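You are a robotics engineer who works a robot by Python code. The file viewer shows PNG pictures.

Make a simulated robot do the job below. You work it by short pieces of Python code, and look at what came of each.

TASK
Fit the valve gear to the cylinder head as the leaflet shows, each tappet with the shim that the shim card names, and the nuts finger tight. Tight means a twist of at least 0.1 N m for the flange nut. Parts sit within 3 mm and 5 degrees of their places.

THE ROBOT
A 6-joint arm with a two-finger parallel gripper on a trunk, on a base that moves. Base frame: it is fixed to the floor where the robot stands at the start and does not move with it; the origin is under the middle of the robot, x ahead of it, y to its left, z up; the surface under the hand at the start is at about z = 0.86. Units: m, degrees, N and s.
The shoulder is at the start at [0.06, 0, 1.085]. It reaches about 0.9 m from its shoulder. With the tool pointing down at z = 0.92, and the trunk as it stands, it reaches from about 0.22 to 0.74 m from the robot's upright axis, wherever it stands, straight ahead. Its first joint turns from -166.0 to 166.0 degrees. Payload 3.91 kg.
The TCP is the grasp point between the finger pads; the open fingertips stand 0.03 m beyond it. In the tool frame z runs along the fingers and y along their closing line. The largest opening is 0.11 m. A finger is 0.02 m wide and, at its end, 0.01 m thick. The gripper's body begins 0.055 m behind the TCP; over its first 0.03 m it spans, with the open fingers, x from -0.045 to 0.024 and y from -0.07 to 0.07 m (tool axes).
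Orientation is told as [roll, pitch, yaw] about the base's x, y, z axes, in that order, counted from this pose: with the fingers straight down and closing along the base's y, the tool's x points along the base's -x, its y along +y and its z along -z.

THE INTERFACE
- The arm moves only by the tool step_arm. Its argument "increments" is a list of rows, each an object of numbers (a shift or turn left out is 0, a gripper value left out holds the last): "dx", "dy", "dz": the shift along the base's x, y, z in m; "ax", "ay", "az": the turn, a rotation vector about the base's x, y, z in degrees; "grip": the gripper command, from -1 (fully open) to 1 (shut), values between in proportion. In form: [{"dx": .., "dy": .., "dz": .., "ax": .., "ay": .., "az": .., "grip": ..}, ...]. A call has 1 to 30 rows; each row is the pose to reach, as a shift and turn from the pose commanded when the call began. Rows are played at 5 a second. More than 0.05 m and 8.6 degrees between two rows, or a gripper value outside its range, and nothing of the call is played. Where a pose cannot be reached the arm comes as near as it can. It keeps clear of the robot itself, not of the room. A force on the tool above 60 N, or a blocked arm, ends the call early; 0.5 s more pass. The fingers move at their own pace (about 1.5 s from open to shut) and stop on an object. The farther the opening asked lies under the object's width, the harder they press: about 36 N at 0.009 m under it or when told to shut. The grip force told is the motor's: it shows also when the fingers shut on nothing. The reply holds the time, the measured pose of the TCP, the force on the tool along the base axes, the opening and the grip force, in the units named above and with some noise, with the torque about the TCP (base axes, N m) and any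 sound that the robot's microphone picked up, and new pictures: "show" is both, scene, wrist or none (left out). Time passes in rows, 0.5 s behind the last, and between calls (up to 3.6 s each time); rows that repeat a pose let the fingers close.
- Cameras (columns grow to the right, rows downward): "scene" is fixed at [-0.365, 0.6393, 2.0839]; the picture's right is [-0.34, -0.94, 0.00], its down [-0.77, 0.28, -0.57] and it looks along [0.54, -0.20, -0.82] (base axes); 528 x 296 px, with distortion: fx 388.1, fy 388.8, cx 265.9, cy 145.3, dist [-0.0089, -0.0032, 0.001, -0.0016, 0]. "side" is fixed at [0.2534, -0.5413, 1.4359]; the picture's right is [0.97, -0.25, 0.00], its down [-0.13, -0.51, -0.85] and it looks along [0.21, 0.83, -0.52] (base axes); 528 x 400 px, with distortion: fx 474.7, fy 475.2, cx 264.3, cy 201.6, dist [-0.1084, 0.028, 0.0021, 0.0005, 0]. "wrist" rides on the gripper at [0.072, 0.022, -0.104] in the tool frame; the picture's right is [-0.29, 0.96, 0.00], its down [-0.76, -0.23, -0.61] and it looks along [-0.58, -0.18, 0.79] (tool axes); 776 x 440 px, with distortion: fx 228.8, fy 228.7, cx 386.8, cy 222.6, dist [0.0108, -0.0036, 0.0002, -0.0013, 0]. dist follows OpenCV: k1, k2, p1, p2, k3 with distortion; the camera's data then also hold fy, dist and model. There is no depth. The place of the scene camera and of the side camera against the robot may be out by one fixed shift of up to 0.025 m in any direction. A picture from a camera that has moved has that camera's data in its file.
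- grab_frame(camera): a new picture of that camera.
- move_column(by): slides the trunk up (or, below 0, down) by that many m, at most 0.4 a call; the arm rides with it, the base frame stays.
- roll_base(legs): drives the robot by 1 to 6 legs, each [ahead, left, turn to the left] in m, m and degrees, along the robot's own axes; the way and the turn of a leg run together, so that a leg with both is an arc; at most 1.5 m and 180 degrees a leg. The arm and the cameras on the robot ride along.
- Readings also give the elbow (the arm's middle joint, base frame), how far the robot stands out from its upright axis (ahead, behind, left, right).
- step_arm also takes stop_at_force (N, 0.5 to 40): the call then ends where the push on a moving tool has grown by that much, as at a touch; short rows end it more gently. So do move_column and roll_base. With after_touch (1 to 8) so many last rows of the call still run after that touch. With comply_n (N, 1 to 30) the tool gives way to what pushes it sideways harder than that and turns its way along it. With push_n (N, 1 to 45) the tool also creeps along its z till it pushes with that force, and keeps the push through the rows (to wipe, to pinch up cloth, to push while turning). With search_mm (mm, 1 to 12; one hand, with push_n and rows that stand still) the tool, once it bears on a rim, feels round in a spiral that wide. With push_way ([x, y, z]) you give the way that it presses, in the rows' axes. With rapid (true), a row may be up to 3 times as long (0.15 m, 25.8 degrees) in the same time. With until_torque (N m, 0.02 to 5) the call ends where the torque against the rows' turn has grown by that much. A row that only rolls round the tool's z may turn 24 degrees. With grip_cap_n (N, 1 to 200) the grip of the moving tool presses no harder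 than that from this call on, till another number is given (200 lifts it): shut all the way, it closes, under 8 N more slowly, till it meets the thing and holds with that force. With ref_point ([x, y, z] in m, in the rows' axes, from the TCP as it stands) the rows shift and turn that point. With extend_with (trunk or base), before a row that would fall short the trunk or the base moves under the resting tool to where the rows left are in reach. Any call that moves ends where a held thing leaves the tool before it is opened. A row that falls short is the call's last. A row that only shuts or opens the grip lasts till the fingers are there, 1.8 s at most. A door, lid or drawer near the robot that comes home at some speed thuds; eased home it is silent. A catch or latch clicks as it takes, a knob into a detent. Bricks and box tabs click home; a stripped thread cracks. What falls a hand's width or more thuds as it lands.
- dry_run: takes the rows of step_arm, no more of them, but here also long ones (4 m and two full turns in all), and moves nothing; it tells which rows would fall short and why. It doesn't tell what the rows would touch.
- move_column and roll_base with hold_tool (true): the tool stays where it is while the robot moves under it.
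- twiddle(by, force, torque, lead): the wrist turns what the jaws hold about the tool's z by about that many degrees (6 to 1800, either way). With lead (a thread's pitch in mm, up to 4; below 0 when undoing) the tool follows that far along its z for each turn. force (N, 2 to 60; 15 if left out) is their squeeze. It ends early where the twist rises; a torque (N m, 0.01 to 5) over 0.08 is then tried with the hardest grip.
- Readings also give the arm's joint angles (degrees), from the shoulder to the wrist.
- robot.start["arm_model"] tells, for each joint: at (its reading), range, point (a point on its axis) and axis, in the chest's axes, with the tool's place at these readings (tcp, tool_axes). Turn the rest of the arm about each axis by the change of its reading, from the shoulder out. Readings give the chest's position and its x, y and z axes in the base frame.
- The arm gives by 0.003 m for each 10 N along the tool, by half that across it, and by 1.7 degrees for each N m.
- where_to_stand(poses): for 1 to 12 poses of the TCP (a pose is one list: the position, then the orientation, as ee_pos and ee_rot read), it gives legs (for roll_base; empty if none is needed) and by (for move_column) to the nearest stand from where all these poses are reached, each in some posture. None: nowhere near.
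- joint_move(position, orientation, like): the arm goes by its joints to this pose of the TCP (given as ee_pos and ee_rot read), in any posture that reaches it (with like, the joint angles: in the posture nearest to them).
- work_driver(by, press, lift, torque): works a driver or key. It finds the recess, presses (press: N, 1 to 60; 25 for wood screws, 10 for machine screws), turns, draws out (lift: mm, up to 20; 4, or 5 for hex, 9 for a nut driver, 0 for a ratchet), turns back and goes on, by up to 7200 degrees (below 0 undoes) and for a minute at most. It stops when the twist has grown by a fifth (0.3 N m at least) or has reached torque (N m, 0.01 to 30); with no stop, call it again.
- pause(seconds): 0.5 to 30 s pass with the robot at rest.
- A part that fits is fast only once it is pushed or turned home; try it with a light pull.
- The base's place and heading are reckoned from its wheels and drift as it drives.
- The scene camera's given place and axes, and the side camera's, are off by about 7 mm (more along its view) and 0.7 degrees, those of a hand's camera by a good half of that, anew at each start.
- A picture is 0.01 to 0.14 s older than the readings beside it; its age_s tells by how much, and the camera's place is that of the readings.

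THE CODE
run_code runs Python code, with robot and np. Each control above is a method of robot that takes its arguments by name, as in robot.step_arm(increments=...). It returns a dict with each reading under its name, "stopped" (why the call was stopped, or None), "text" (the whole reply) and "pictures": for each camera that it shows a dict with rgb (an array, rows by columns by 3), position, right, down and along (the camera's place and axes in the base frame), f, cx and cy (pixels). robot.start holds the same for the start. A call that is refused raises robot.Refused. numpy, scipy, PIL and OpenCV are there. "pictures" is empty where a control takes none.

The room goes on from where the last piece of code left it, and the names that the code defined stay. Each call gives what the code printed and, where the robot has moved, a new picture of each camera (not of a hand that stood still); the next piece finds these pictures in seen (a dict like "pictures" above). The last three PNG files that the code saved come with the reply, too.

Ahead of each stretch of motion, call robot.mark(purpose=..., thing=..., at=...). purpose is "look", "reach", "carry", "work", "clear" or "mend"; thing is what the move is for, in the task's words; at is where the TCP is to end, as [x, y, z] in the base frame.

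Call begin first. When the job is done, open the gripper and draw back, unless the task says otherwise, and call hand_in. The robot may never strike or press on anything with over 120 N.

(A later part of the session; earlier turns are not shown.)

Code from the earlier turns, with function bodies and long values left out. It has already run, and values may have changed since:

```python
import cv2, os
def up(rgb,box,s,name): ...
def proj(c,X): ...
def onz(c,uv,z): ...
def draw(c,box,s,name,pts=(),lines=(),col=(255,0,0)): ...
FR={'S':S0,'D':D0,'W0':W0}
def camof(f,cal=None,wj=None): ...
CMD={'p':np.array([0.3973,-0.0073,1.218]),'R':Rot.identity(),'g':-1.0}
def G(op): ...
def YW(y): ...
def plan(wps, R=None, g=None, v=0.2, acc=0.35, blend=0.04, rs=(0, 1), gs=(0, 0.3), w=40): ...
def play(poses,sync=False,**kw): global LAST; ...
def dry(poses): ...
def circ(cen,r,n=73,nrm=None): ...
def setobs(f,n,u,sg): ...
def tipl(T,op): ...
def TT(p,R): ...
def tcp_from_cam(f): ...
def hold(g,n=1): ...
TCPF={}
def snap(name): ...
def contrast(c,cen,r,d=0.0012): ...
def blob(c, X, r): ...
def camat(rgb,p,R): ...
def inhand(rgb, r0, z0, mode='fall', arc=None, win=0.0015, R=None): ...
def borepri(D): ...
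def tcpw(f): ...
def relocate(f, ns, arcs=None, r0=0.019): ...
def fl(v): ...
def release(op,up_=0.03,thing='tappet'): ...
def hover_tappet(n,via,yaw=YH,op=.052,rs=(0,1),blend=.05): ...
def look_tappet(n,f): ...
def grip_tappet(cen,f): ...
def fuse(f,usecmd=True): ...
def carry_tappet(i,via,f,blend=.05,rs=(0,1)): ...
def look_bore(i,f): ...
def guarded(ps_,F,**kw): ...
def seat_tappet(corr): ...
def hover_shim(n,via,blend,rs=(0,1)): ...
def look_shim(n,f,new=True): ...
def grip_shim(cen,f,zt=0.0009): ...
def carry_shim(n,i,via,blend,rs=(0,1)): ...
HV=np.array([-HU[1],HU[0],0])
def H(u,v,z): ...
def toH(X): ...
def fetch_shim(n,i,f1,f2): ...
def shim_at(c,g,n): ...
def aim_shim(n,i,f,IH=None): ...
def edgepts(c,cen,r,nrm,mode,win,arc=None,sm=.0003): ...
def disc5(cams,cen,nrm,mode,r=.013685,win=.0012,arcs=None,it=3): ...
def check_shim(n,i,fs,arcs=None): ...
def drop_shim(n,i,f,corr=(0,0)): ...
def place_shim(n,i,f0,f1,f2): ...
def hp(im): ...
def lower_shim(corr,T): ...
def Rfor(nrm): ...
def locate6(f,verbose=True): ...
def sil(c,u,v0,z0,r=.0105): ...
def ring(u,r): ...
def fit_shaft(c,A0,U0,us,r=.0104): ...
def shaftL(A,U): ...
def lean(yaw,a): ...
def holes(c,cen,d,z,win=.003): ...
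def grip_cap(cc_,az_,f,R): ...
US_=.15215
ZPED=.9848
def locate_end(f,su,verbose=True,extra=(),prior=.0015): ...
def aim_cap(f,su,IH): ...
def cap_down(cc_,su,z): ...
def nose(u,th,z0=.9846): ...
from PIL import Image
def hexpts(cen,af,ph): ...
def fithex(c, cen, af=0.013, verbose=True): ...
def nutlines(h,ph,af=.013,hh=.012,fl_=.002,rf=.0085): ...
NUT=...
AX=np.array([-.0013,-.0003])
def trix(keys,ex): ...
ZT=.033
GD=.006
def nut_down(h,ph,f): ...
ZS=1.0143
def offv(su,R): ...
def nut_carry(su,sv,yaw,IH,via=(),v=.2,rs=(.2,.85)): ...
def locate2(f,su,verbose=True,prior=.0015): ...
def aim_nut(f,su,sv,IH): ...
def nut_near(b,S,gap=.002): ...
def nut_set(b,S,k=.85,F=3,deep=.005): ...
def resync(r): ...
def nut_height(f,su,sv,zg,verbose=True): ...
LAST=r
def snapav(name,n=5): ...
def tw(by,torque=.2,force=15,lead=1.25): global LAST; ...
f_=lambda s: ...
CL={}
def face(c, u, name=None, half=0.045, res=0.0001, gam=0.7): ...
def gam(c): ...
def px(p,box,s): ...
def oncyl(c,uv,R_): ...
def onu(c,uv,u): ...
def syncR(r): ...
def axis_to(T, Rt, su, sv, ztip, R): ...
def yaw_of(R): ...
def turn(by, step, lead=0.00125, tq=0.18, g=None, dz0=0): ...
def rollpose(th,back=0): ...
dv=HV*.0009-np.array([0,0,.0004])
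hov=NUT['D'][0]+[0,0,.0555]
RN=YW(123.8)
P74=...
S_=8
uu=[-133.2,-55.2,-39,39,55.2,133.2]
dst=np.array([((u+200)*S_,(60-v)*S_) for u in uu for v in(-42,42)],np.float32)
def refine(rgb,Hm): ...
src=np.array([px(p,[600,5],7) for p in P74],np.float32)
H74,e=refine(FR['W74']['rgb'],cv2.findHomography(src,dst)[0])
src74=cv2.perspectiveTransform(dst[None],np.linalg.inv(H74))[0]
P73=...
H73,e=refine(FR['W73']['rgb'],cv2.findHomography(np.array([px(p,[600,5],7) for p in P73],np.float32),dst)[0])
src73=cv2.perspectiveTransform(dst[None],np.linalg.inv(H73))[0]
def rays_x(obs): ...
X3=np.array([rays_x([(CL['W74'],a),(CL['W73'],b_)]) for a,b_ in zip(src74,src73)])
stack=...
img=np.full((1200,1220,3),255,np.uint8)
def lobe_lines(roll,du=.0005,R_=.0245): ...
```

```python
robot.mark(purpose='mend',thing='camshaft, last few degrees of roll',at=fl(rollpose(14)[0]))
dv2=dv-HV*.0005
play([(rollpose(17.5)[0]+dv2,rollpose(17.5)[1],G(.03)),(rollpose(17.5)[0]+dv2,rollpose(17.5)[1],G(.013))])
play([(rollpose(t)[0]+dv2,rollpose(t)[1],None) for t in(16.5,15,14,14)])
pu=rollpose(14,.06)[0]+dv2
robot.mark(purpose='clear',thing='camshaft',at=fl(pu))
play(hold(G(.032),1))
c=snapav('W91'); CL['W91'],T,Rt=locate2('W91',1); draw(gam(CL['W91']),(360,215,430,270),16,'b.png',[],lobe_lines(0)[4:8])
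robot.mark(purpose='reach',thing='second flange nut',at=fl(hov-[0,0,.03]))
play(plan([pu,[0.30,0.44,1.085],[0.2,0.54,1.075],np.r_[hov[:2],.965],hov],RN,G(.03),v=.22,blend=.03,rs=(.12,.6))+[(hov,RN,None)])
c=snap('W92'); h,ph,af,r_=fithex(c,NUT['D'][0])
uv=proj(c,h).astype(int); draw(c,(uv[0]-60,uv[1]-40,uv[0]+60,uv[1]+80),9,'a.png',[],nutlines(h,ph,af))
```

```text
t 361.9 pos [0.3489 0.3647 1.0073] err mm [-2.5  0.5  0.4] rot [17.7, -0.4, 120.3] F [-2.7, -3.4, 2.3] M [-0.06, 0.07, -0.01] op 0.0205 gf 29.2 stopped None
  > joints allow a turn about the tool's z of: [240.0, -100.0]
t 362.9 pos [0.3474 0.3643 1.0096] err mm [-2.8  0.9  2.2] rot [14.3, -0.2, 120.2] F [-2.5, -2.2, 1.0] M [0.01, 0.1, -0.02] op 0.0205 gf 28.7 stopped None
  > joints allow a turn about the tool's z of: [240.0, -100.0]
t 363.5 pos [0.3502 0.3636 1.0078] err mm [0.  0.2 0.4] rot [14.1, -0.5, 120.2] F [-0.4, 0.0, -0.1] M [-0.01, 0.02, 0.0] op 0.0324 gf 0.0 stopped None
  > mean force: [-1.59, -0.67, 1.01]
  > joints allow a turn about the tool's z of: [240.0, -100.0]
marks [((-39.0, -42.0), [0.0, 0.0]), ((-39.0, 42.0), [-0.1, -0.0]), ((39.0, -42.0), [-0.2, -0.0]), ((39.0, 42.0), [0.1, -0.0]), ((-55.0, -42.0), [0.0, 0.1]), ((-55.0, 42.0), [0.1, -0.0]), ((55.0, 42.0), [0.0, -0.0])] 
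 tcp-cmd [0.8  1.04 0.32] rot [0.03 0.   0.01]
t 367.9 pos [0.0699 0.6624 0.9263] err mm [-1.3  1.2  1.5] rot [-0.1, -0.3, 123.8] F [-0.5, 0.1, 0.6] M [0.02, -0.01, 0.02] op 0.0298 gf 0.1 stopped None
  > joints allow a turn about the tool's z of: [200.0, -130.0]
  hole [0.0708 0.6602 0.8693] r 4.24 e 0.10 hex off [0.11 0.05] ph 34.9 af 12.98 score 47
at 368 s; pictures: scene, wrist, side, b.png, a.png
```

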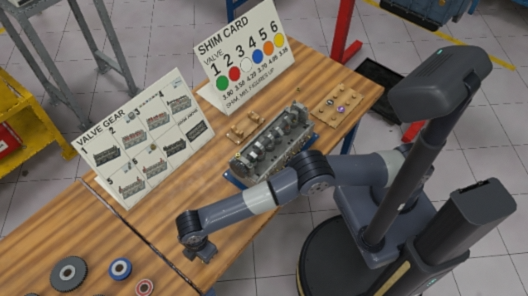

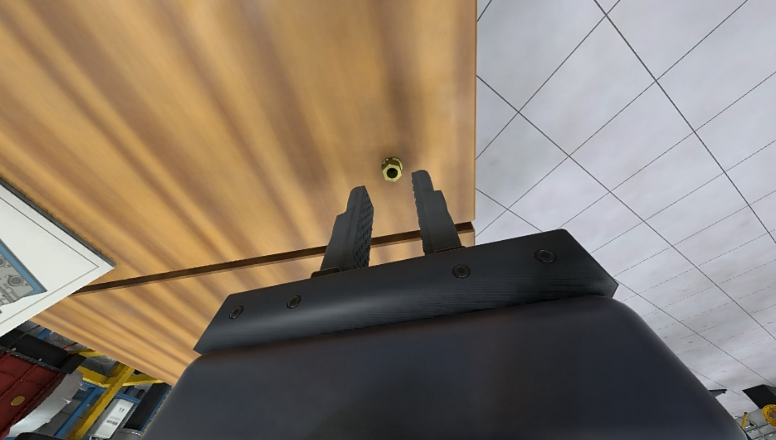

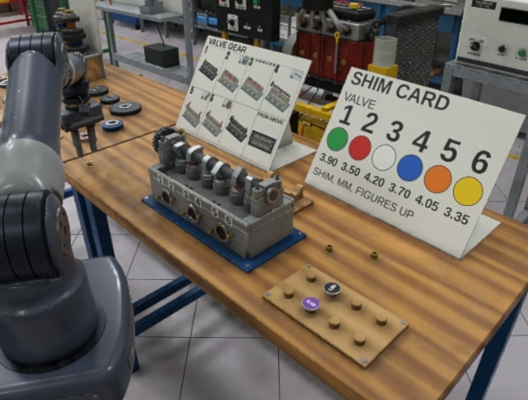

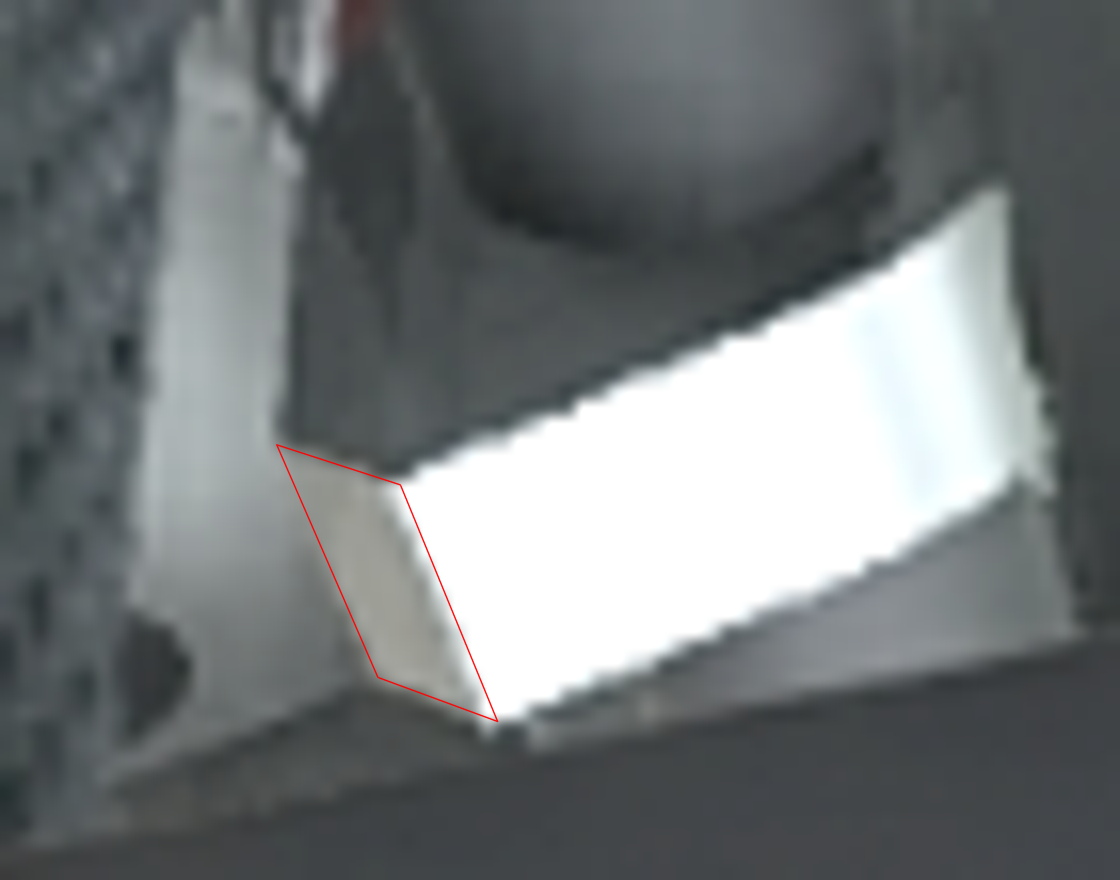

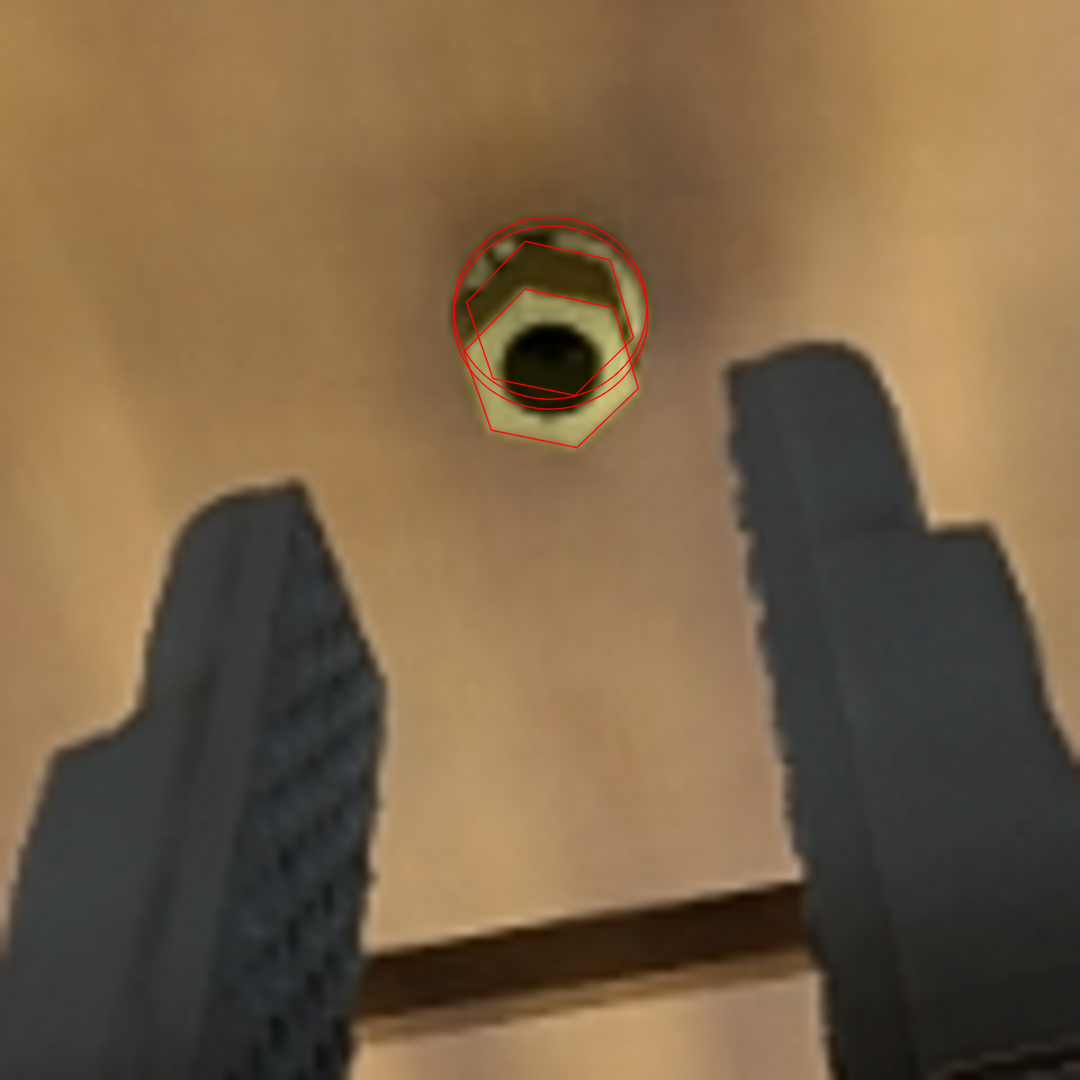

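```python
def nut_pick(h,ph,f,f2,zt):
    h=onz(camof(f),proj(camof(f),h),zt)
    yaw0=yaw_of(CMD['R']); yaw=yaw0+((ph-90-yaw0+30)%60-30); R=YW(yaw); Rt=TT([0,0,0],R)[1]
    tgt=CMD['p']+(h-Rt@np.r_[AX,ZT-GD]-TCPF[f][0])
    play(plan([tgt+[0,0,.012],tgt],R,G(.021),v=.06,acc=.15,blend=.008,rs=(0,.5),gs=(0,.8))+[(tgt,R,None),(tgt,R,G(.007))])
    c=snapav(f2); T,Rt=TT(*TCPF[f2]); h2,ph2,af,r_=fithex(c,T+Rt@np.r_[AX,T[2]-zt]); IH=Rt.T@(h2-T); print('in hand',IH*1e3)
    uv=proj(c,h2).astype(int); draw(c,(uv[0]-50,uv[1]-45,uv[0]+50,uv[1]+45),11,'a.png',[],nutlines(h2,ph2,af)); return IH
IHn=nut_pick(h,34.2,'W92','W93',.8684)
```

```text
t 370.1 pos [0.0712 0.6607 0.8951] err mm [0.  1.6 0.9] rot [-0.1, 0.0, 124.4] F [0.6, 0.0, 1.9] M [0.02, -0.02, -0.01] op 0.0123 gf 19.0 stopped None
  > mean force: [0.31, -0.06, 0.95]
  > joints allow a turn about the tool's z of: [200.0, -130.0]
  hole [0.0704 0.6612 0.8684] r 4.25 e 0.09 hex off [-0.01 -0.09] ph 35.7 af 13.03 score 42
in hand [-2.0414 -0.3647 26.9883]
at 370 s; pictures: scene, wrist, side, a.png
```

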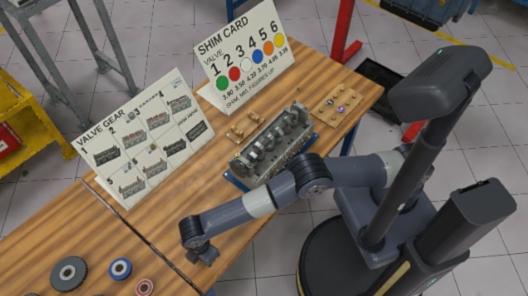

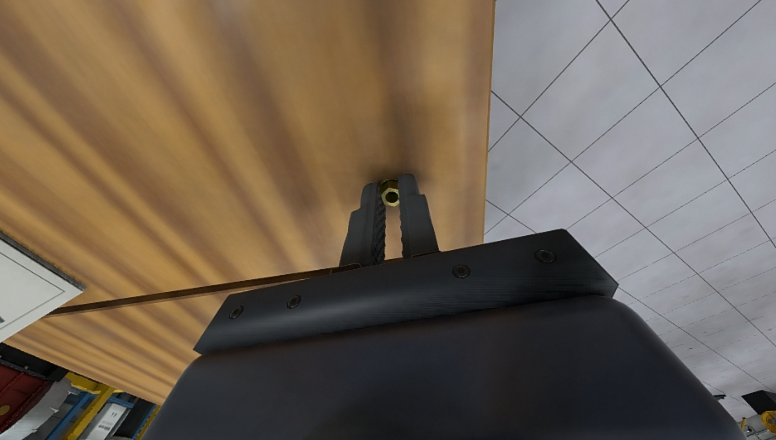

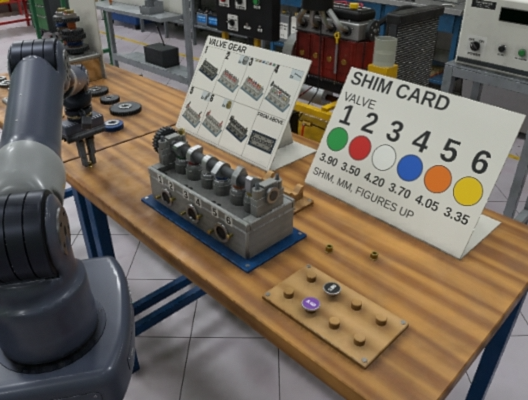

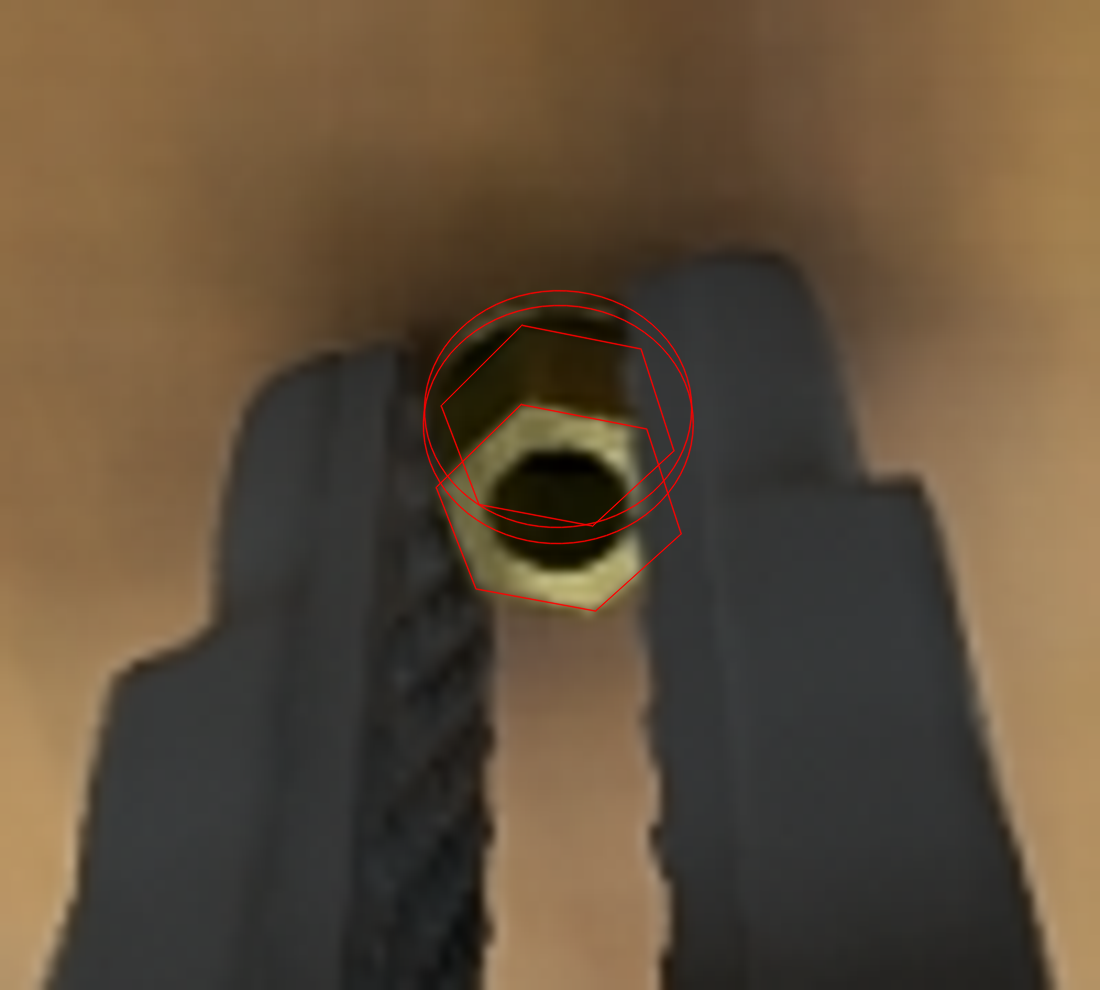

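```python
R=YW(210); tgt=H(-US_,-.0262,ZS+.012+.025)-TT([0,0,0],R)[1]@IHn-offv(-1,R); p0=CMD['p'].copy()
ps=plan([np.r_[p0[:2],.96],[0.17,0.55,1.085],np.r_[tgt[:2],1.095],tgt],R,v=.2,acc=.3,blend=.03,rs=(.12,.88),w=42)+[(tgt,R,None)]; dry(ps)
robot.mark(purpose='carry',thing='second flange nut onto the near stud at the gear end',at=fl(tgt-[0,0,.031]))
play(ps)
snapav('W94'); b,S=aim_nut('W94',-1,-1,IHn)
```

```text
every row is in reach
t 373.9 pos [0.27   0.4386 1.078 ] err mm [0.7 0.7 0.7] rot [-0.1, -0.1, -149.7] F [0.2, 0.2, 0.2] M [0.0, -0.02, 0.01] op 0.0123 gf 18.8 stopped None
  > joints allow a turn about the tool's z of: [310.0, -20.0]
marks [((-39.0, -42.0), [0.1, 0.0]), ((39.0, -42.0), [0.0, 0.0]), ((-55.0, -42.0), [0.1, 0.0]), ((-55.0, 42.0), [-0.0, -0.1]), ((-133.0, 42.0), [-0.1, 0.0]), ((133.0, -42.0), [-0.1, -0.1])] 
 tcp-cmd [ 0.41  2.45 -0.09] rot [0.08 0.05 0.04]
  hole [0.2671 0.4394 1.0502] r 3.68 e 0.13 hex off [ 0.25 -0.59] ph 7.3 af 14.12 score 17
nut bottom - stud top: uvz [-0.57 -1.37 23.91] tool [ -1.4   -0.63 -23.91] in hand [-2.75 -0.47 26.99]
at 374 s; pictures: scene, wrist, side, a.png
```

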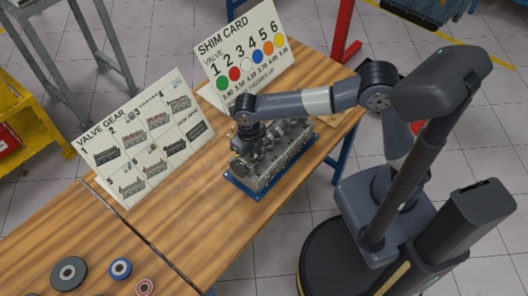

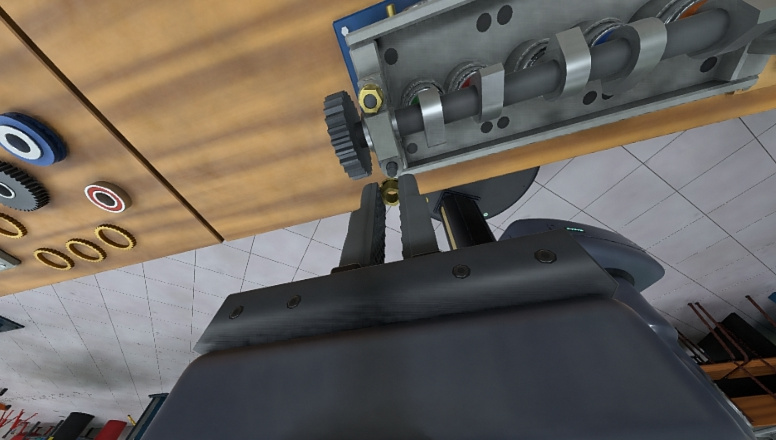

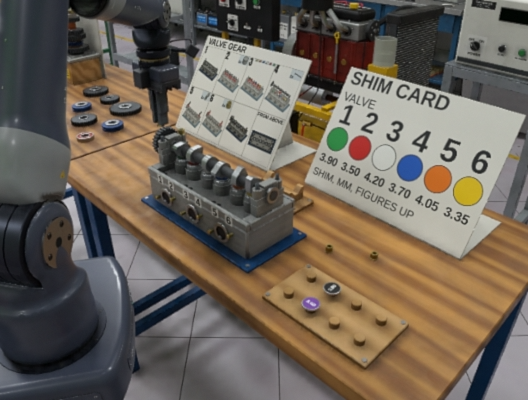

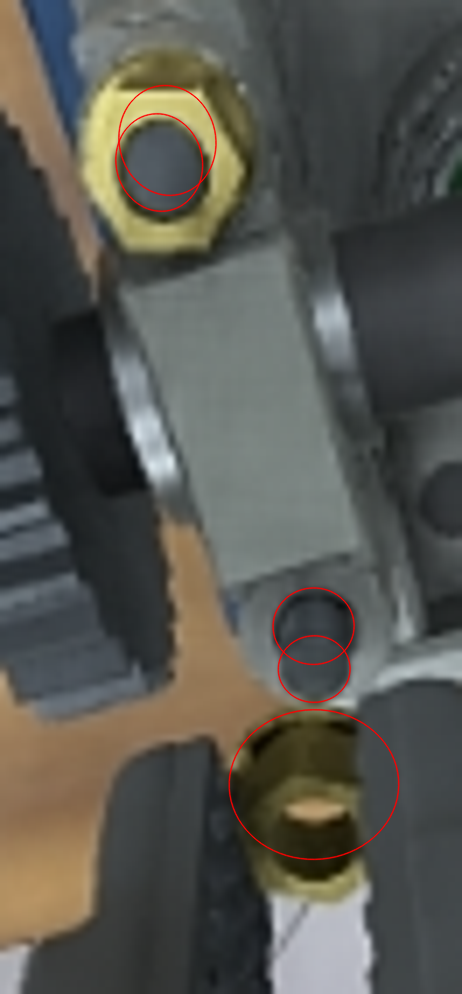

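```python
def aim_nut2(f,su,sv,IH,verbose=True):
    c,T,Rt=locate2(f,su,verbose); h=T+Rt@IH; S=H(su*US_,sv*.0262,ZS); b=h+Rt[:,2]*.012
    print('nut bottom - stud top: uvz',((toH(b)-toH(S))*1e3).round(2),'tool',(Rt.T@(b-S)*1e3).round(2))
    L=[circ(H(su*US_,s_*.0262,z),r) for s_ in(-1,1) for z,r in((ZS,.004),(ZPED+.018,.00475))]+[circ(b,.0085),circ(h,.00425)]
    uv=np.array([proj(c,H(su*US_,s_*.0262,ZS)) for s_ in(-1,1)]+[proj(c,h)]); lo=(uv.min(0)-22).astype(int); hi=(uv.max(0)+22).astype(int)
    draw(gam(c),(lo[0],lo[1],hi[0],hi[1]),int(1300/max(hi-lo)),'a.png',[],L)
    return b,S
b,S=aim_nut2('W94',-1,-1,IHn,False)
nut_near(b,S)
snapav('W95'); b,S=aim_nut2('W95',-1,-1,IHn)
```

```text
nut bottom - stud top: uvz [-0.46 -0.67 23.91] tool [ -0.7   -0.52 -23.91]
t 375.3 pos [0.2708 0.4386 1.0556] err mm [0.7 0.8 0.2] rot [-0.1, -0.1, -149.7] F [0.9, -0.4, 0.1] M [0.01, 0.02, 0.02] op 0.0123 gf 19.2 stopped None
  > joints allow a turn about the tool's z of: [310.0, -20.0]
marks [((-39.0, -42.0), [0.1, 0.0]), ((39.0, -42.0), [0.1, 0.0]), ((-55.0, -42.0), [0.1, 0.1]), ((-55.0, 42.0), [-0.1, -0.1]), ((-133.0, 42.0), [-0.0, 0.0]), ((133.0, -42.0), [-0.1, -0.0])] 
 tcp-cmd [0.37 2.07 0.06] rot [0.08 0.07 0.  ]
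nut bottom - stud top: uvz [ 0.29 -0.24  2.15] tool [-0.25  0.29 -2.15]
at 375 s; pictures: scene, wrist, side, a.png
```

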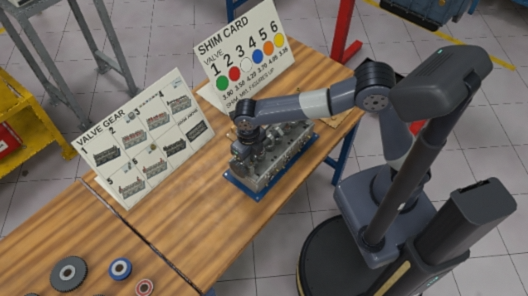

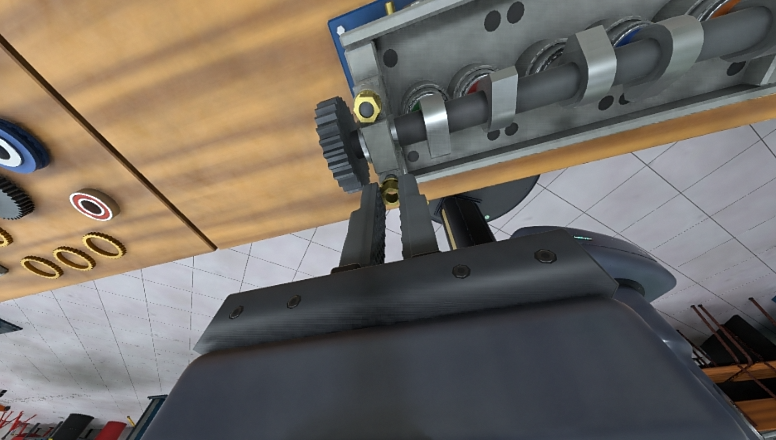

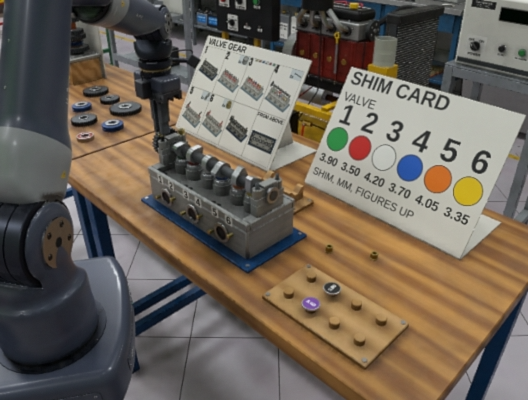

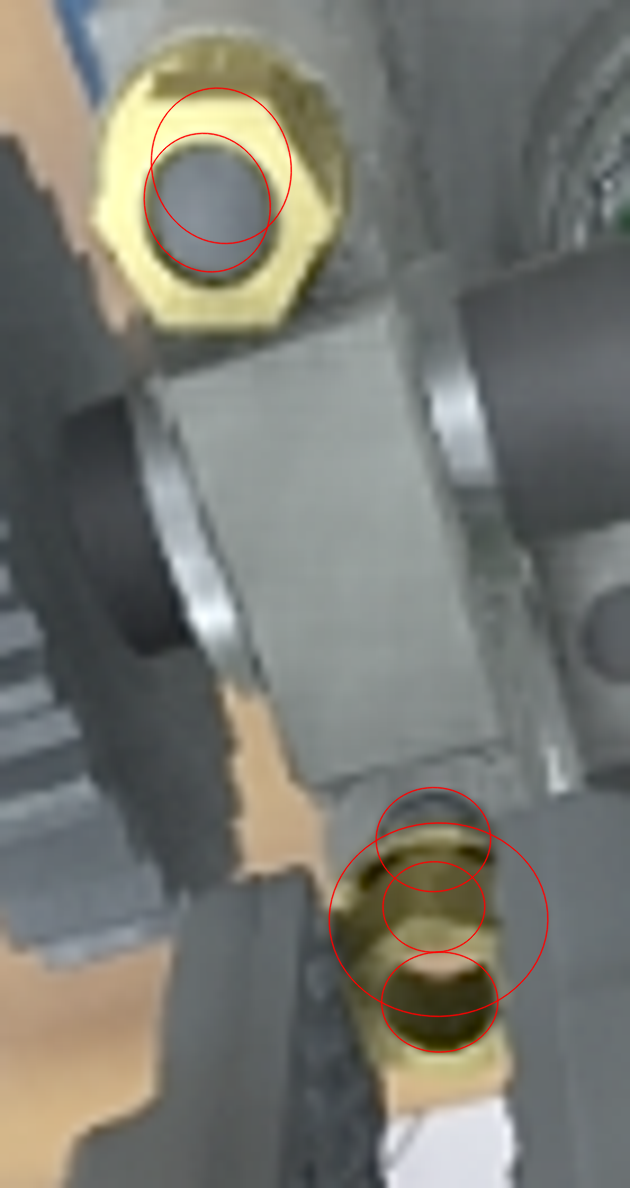

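```python
r=nut_set(b,S-HV*.00025,deep=.007)
snapav('W96'); b,S=aim_nut2('W96',-1,-1,IHn); X,T,Rt=nut_height('W96',-1,-1,1.021,False)
```

```text
t 378.4 pos [0.2699 0.439  1.0476] err mm [-0.1  1.   0.7] rot [-0.2, -0.2, -149.7] F [-0.7, 0.6, 0.9] M [0.06, 0.03, 0.01] op 0.0123 gf 19.3 stopped stopped in row 11: the force on the tool changed by as much as was asked; the commanded pose now lies on the row's line, as far along as the tool got
  > joints allow a turn about the tool's z of: [310.0, -20.0]
  > stopped in row 11: the force on the tool changed by as much as was asked; the commanded pose now lies on the row's line, as far along as the tool got
cmd now [0.27   0.438  1.0469]
marks [((39.0, -42.0), [0.0, 0.0]), ((-55.0, 42.0), [0.0, -0.0]), ((-133.0, 42.0), [0.0, 0.1]), ((133.0, -42.0), [-0.1, -0.0])] 
 tcp-cmd [ 0.02  2.1  -0.12] rot [ 0.05  0.04 -0.  ]
nut bottom - stud top: uvz [-0.17 -0.57 -6.52] tool [-0.55 -0.15  6.52]
  hole [0.269  0.4397 1.021 ] r 4.17 e 0.05 hex off [-0.43 -0.86] ph 6.3 af 13.98 score 17
nut top z 1.0202  gap under flange 5.43 mm, off-axis [ 0.02 -0.08] ph 6.3 in hand [-1.53 -0.15 26.54] tips z 1.0138
at 378 s; pictures: scene, wrist, side, a.png
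```

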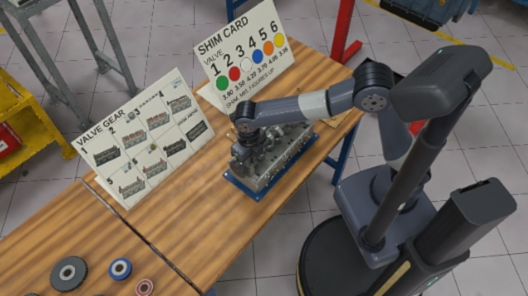

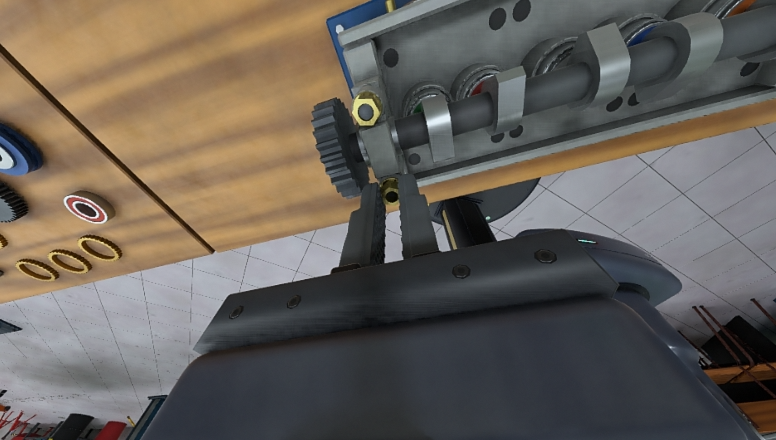

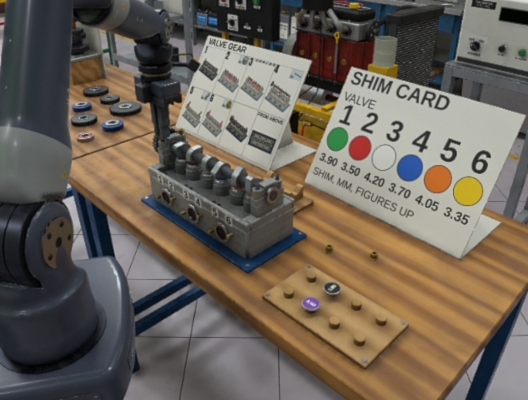

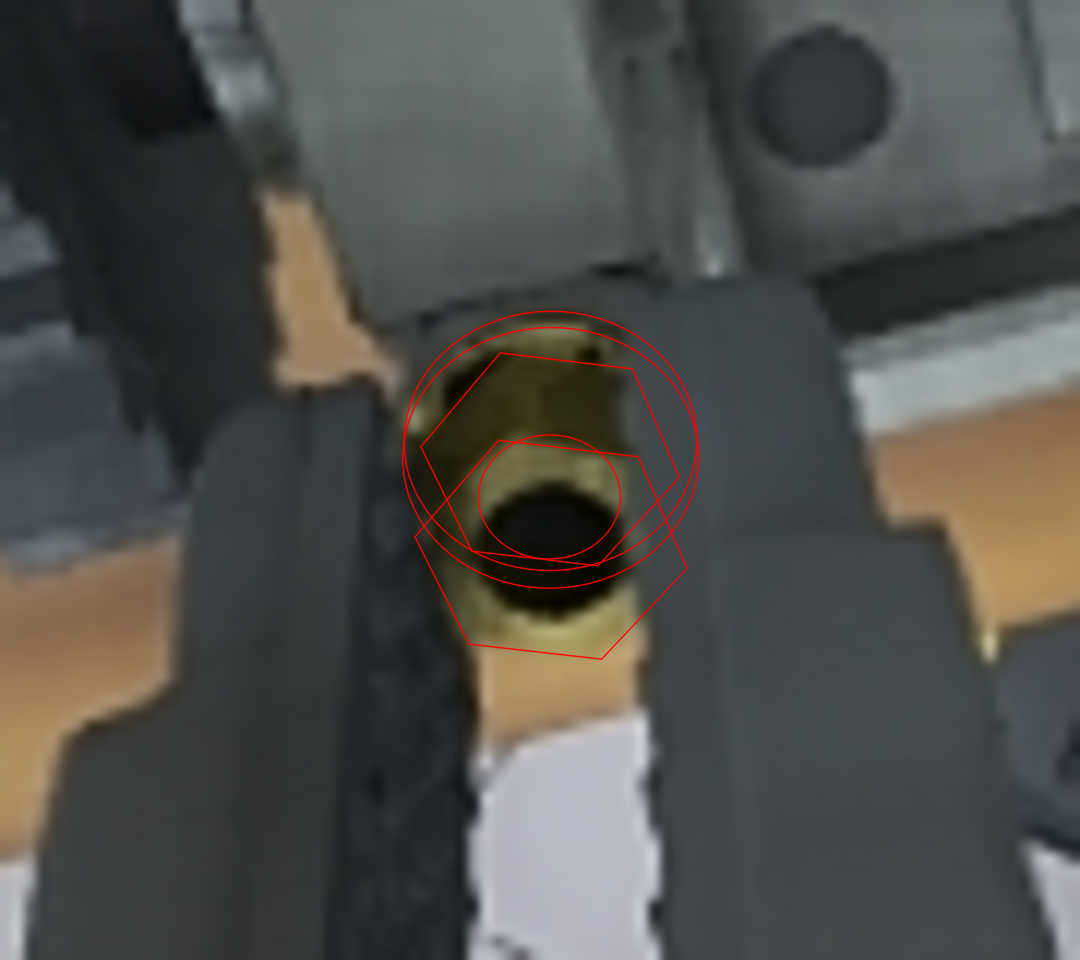

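```python
def prof(total,mx=23.5):
    n=int(np.ceil(abs(total)/mx+1.0)); w=np.ones(n); w[0]=w[-1]=.5
    return np.cumsum(w)/w.sum()*total
def raw(rows,**kw):
    global LAST
    r=robot.step_arm(increments=[{k:float(v) for k,v in q.items()} for q in rows],**kw); LAST=r; return r
def short(r,tag=''): print(tag,'t',r['time_s'],r['ee_pos'],r['ee_rot'],'F',r['ft_force'],'M',r['moment'],'op',r['opening'],'gf',r['grasp_force'],r['stopped'])
def stroke(by=300,mx=23.5,tq=.12,lead=.00125):
    y0=LAST['joint angles'][6]
    r=raw([dict(az=-a,dz=-lead*a/360) for a in prof(by,mx)],until_torque=tq); short(r,'turn')
    if r['stopped']:
        a=r['joint angles'][6]-y0; print('  turned',round(a,1)); CMD['R']=syncR(r); CMD['p']=CMD['p']-[0,0,lead*a/360]+OFFC(r)
    else: CMD['R']=YW(-by)*CMD['R']; CMD['p']=CMD['p']-[0,0,lead*by/360]
    return r
OFFC=lambda r: np.array([0,.0008,.001])
robot.mark(purpose='work',thing='second flange nut, run it down finger tight',at=fl(CMD['p']-[0,0,.005]))
try: r=stroke()
except robot.Refused as e: print('refused',e)
snapav('W97'); X,T,Rt=nut_height('W97',-1,-1,1.019); print(r['text'])
```

```text
turn t 381.6 [0.2688, 0.4402, 1.048] [-0.5, -0.3, -89.9] F [-4.3, 1.2, -2.0] M [0.03, 0.12, 0.06] op 0.0123 gf 20.5 None
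marks [((-39.0, -42.0), [-0.0, 0.1]), ((-39.0, 42.0), [-0.1, -0.0]), ((39.0, 42.0), [-0.0, -0.1]), ((-55.0, -42.0), [0.1, 0.1]), ((-55.0, 42.0), [-0.1, 0.0])] 
 tcp-cmd [-1.24  2.77  0.24] rot [-0.    0.07  0.03]
  hole [0.2685 0.439  1.019 ] r 4.37 e 0.10 hex off [ 0.05 -1.47] ph 10.7 af 13.28 score 8
nut top z 1.0200  gap under flange 5.25 mm, off-axis [ 0.2  -0.05] ph 10.7 in hand [-1.17  0.09 26.04] tips z 1.0131
time_s: 381.6
ee_pos: [0.2688, 0.4402, 1.048]
ee_rot: [-0.5, -0.3, -89.9]
ft_force: [-4.3, 1.2, -2.0]
moment: [0.03, 0.12, 0.06]
opening: 0.0123
grasp_force: 20.5
joint angles: [-64.3, 34.9, 0.0, 76.1, 0.4, 69.4, 154.1]
elbow: [0.1375, 0.164, 1.4023]
joints allow a turn about the tool's z of: [10.0, -320.0]
trunk travel left (down, up): [-0.525, 0.065]
robot x, y, heading: [-0.0021, 0.0, 0.1]
stands out: [0.326, 0.296, 0.539, 0.296]
chest position: [-0.0001, 0.0017, 1.0851]
chest axes: [[1.0, 0.0, 0.0001], [0.0, 1.0, -0.0016], [-0.0001, 0.0016, 1.0]]
at 382 s; pictures: scene, wrist, side, a.png
```

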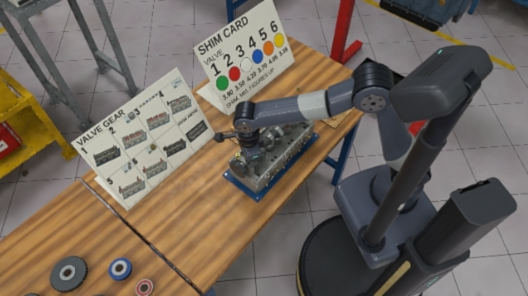

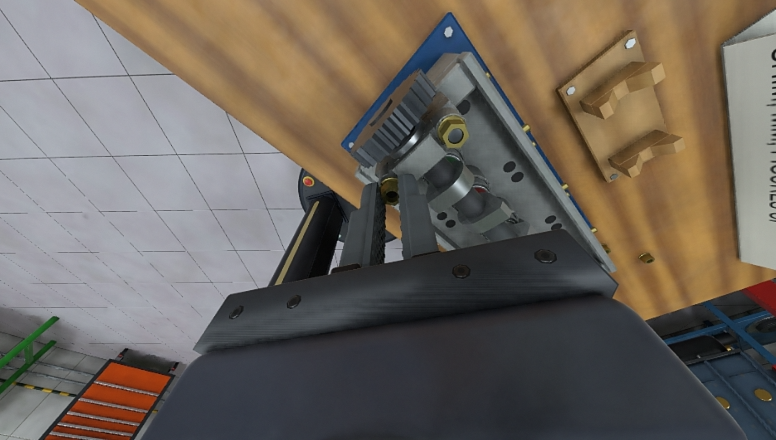

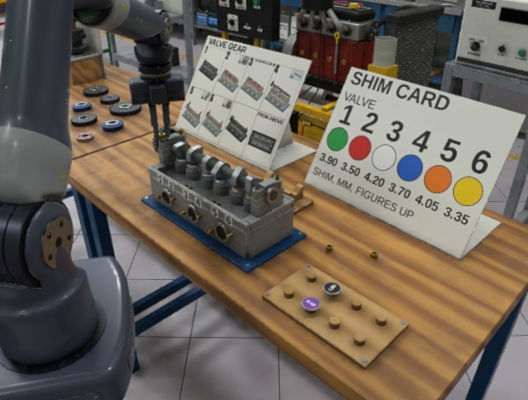

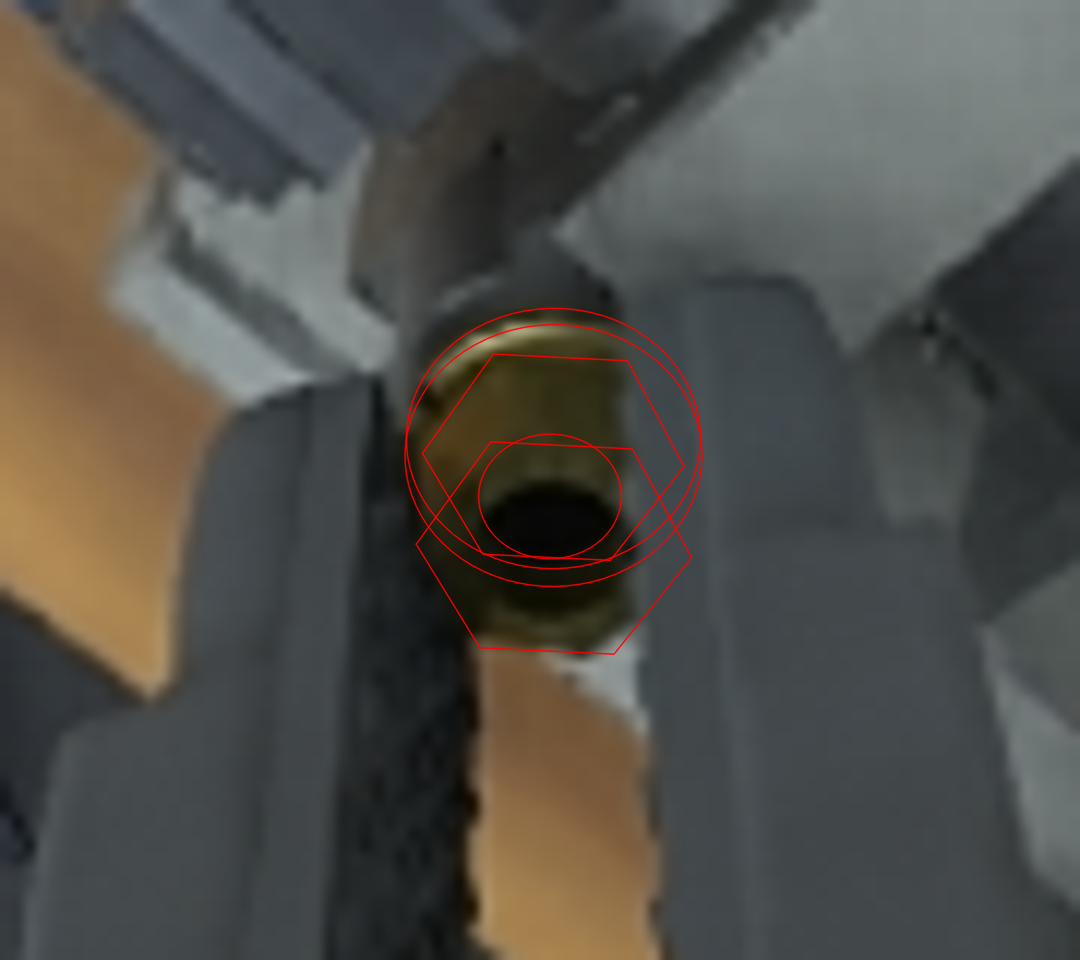

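```python
def back(by,lift,shift=np.zeros(3),op=.0185,g=G(.007)):
    sh=dict(dx=shift[0],dy=shift[1])
    rows=[dict(grip=G(op))]
    if lift: rows+=[dict(dz=lift,**sh)]
    rows+=[dict(az=a,dz=lift,**sh) for a in prof(by)]
    if lift: rows+=[dict(az=by,dz=lift*.5+shift[2]*.5,**sh)]
    rows+=[dict(az=by,dz=shift[2],**sh)]
    if g is not None: rows+=[dict(az=by,dz=shift[2],grip=g,**sh)]
    r=raw(rows); short(r,'back'); assert not r['stopped']
    CMD['R']=YW(by)*CMD['R']; CMD['p']=CMD['p']+shift; CMD['g']=G(op) if g is None else g; return r
ztip=1.0131; sh=np.array([-.0005,.00015,0])
for k in range(3):
    back(300,1.0195-ztip,sh); r=stroke(); ztip-=.00104; sh=np.zeros(3)
    if r['stopped']: break
snapav('W98'); X,T,Rt=nut_height('W98',-1,-1,1.016)
up((np.clip(FR['W98']['rgb']/170,0,1)**.7*255).astype(np.uint8),(360,160,420,220),18,'b.png')
```

```text
back t 386.7 [0.2694, 0.4402, 1.0467] [0.0, -0.2, -149.7] F [-1.7, -0.9, 0.8] M [-0.01, -0.01, -0.02] op 0.0123 gf 20.1 None
turn t 389.9 [0.2691, 0.4388, 1.046] [-0.3, 0.0, -89.9] F [-2.7, 1.5, 0.6] M [0.07, 0.03, 0.04] op 0.0123 gf 20.0 None
back t 394.5 [0.2694, 0.4386, 1.0463] [0.2, -0.3, -149.9] F [-1.0, 1.1, -0.2] M [0.02, 0.05, -0.03] op 0.0123 gf 20.2 None
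turn t 397.7 [0.2696, 0.4388, 1.0455] [-0.3, -0.2, -89.9] F [-1.1, 0.8, -0.5] M [0.02, -0.04, 0.02] op 0.0123 gf 19.5 None
back t 402.6 [0.2694, 0.4405, 1.0456] [-0.1, -0.3, -149.7] F [-1.3, 1.3, 0.3] M [0.03, 0.04, 0.03] op 0.0123 gf 20.9 None
turn t 405.8 [0.2688, 0.4394, 1.0442] [-0.3, 0.1, -89.6] F [-2.4, 1.0, 1.9] M [0.0, 0.02, -0.02] op 0.0123 gf 20.5 None
marks [((-39.0, -42.0), [0.1, 0.1]), ((-39.0, 42.0), [0.0, -0.1]), ((39.0, 42.0), [0.1, -0.2]), ((-55.0, -42.0), [0.0, 0.0]), ((-55.0, 42.0), [-0.0, 0.0]), ((-133.0, 42.0), [-0.2, 0.1])] 
 tcp-cmd [-0.55  3.    0.57] rot [-0.02  0.04  0.22]
  hole [0.2688 0.4395 1.016 ] r 4.33 e 0.11 hex off [-1.75  0.47] ph 55.6 af 14.20 score 1
nut top z 1.0160  gap under flange 1.22 mm, off-axis [ 0.28 -0.07] ph 55.6 in hand [-1.65 -0.08 27.27] tips z 1.0103
at 406 s; pictures: scene, wrist, side, a.png, b.png
```

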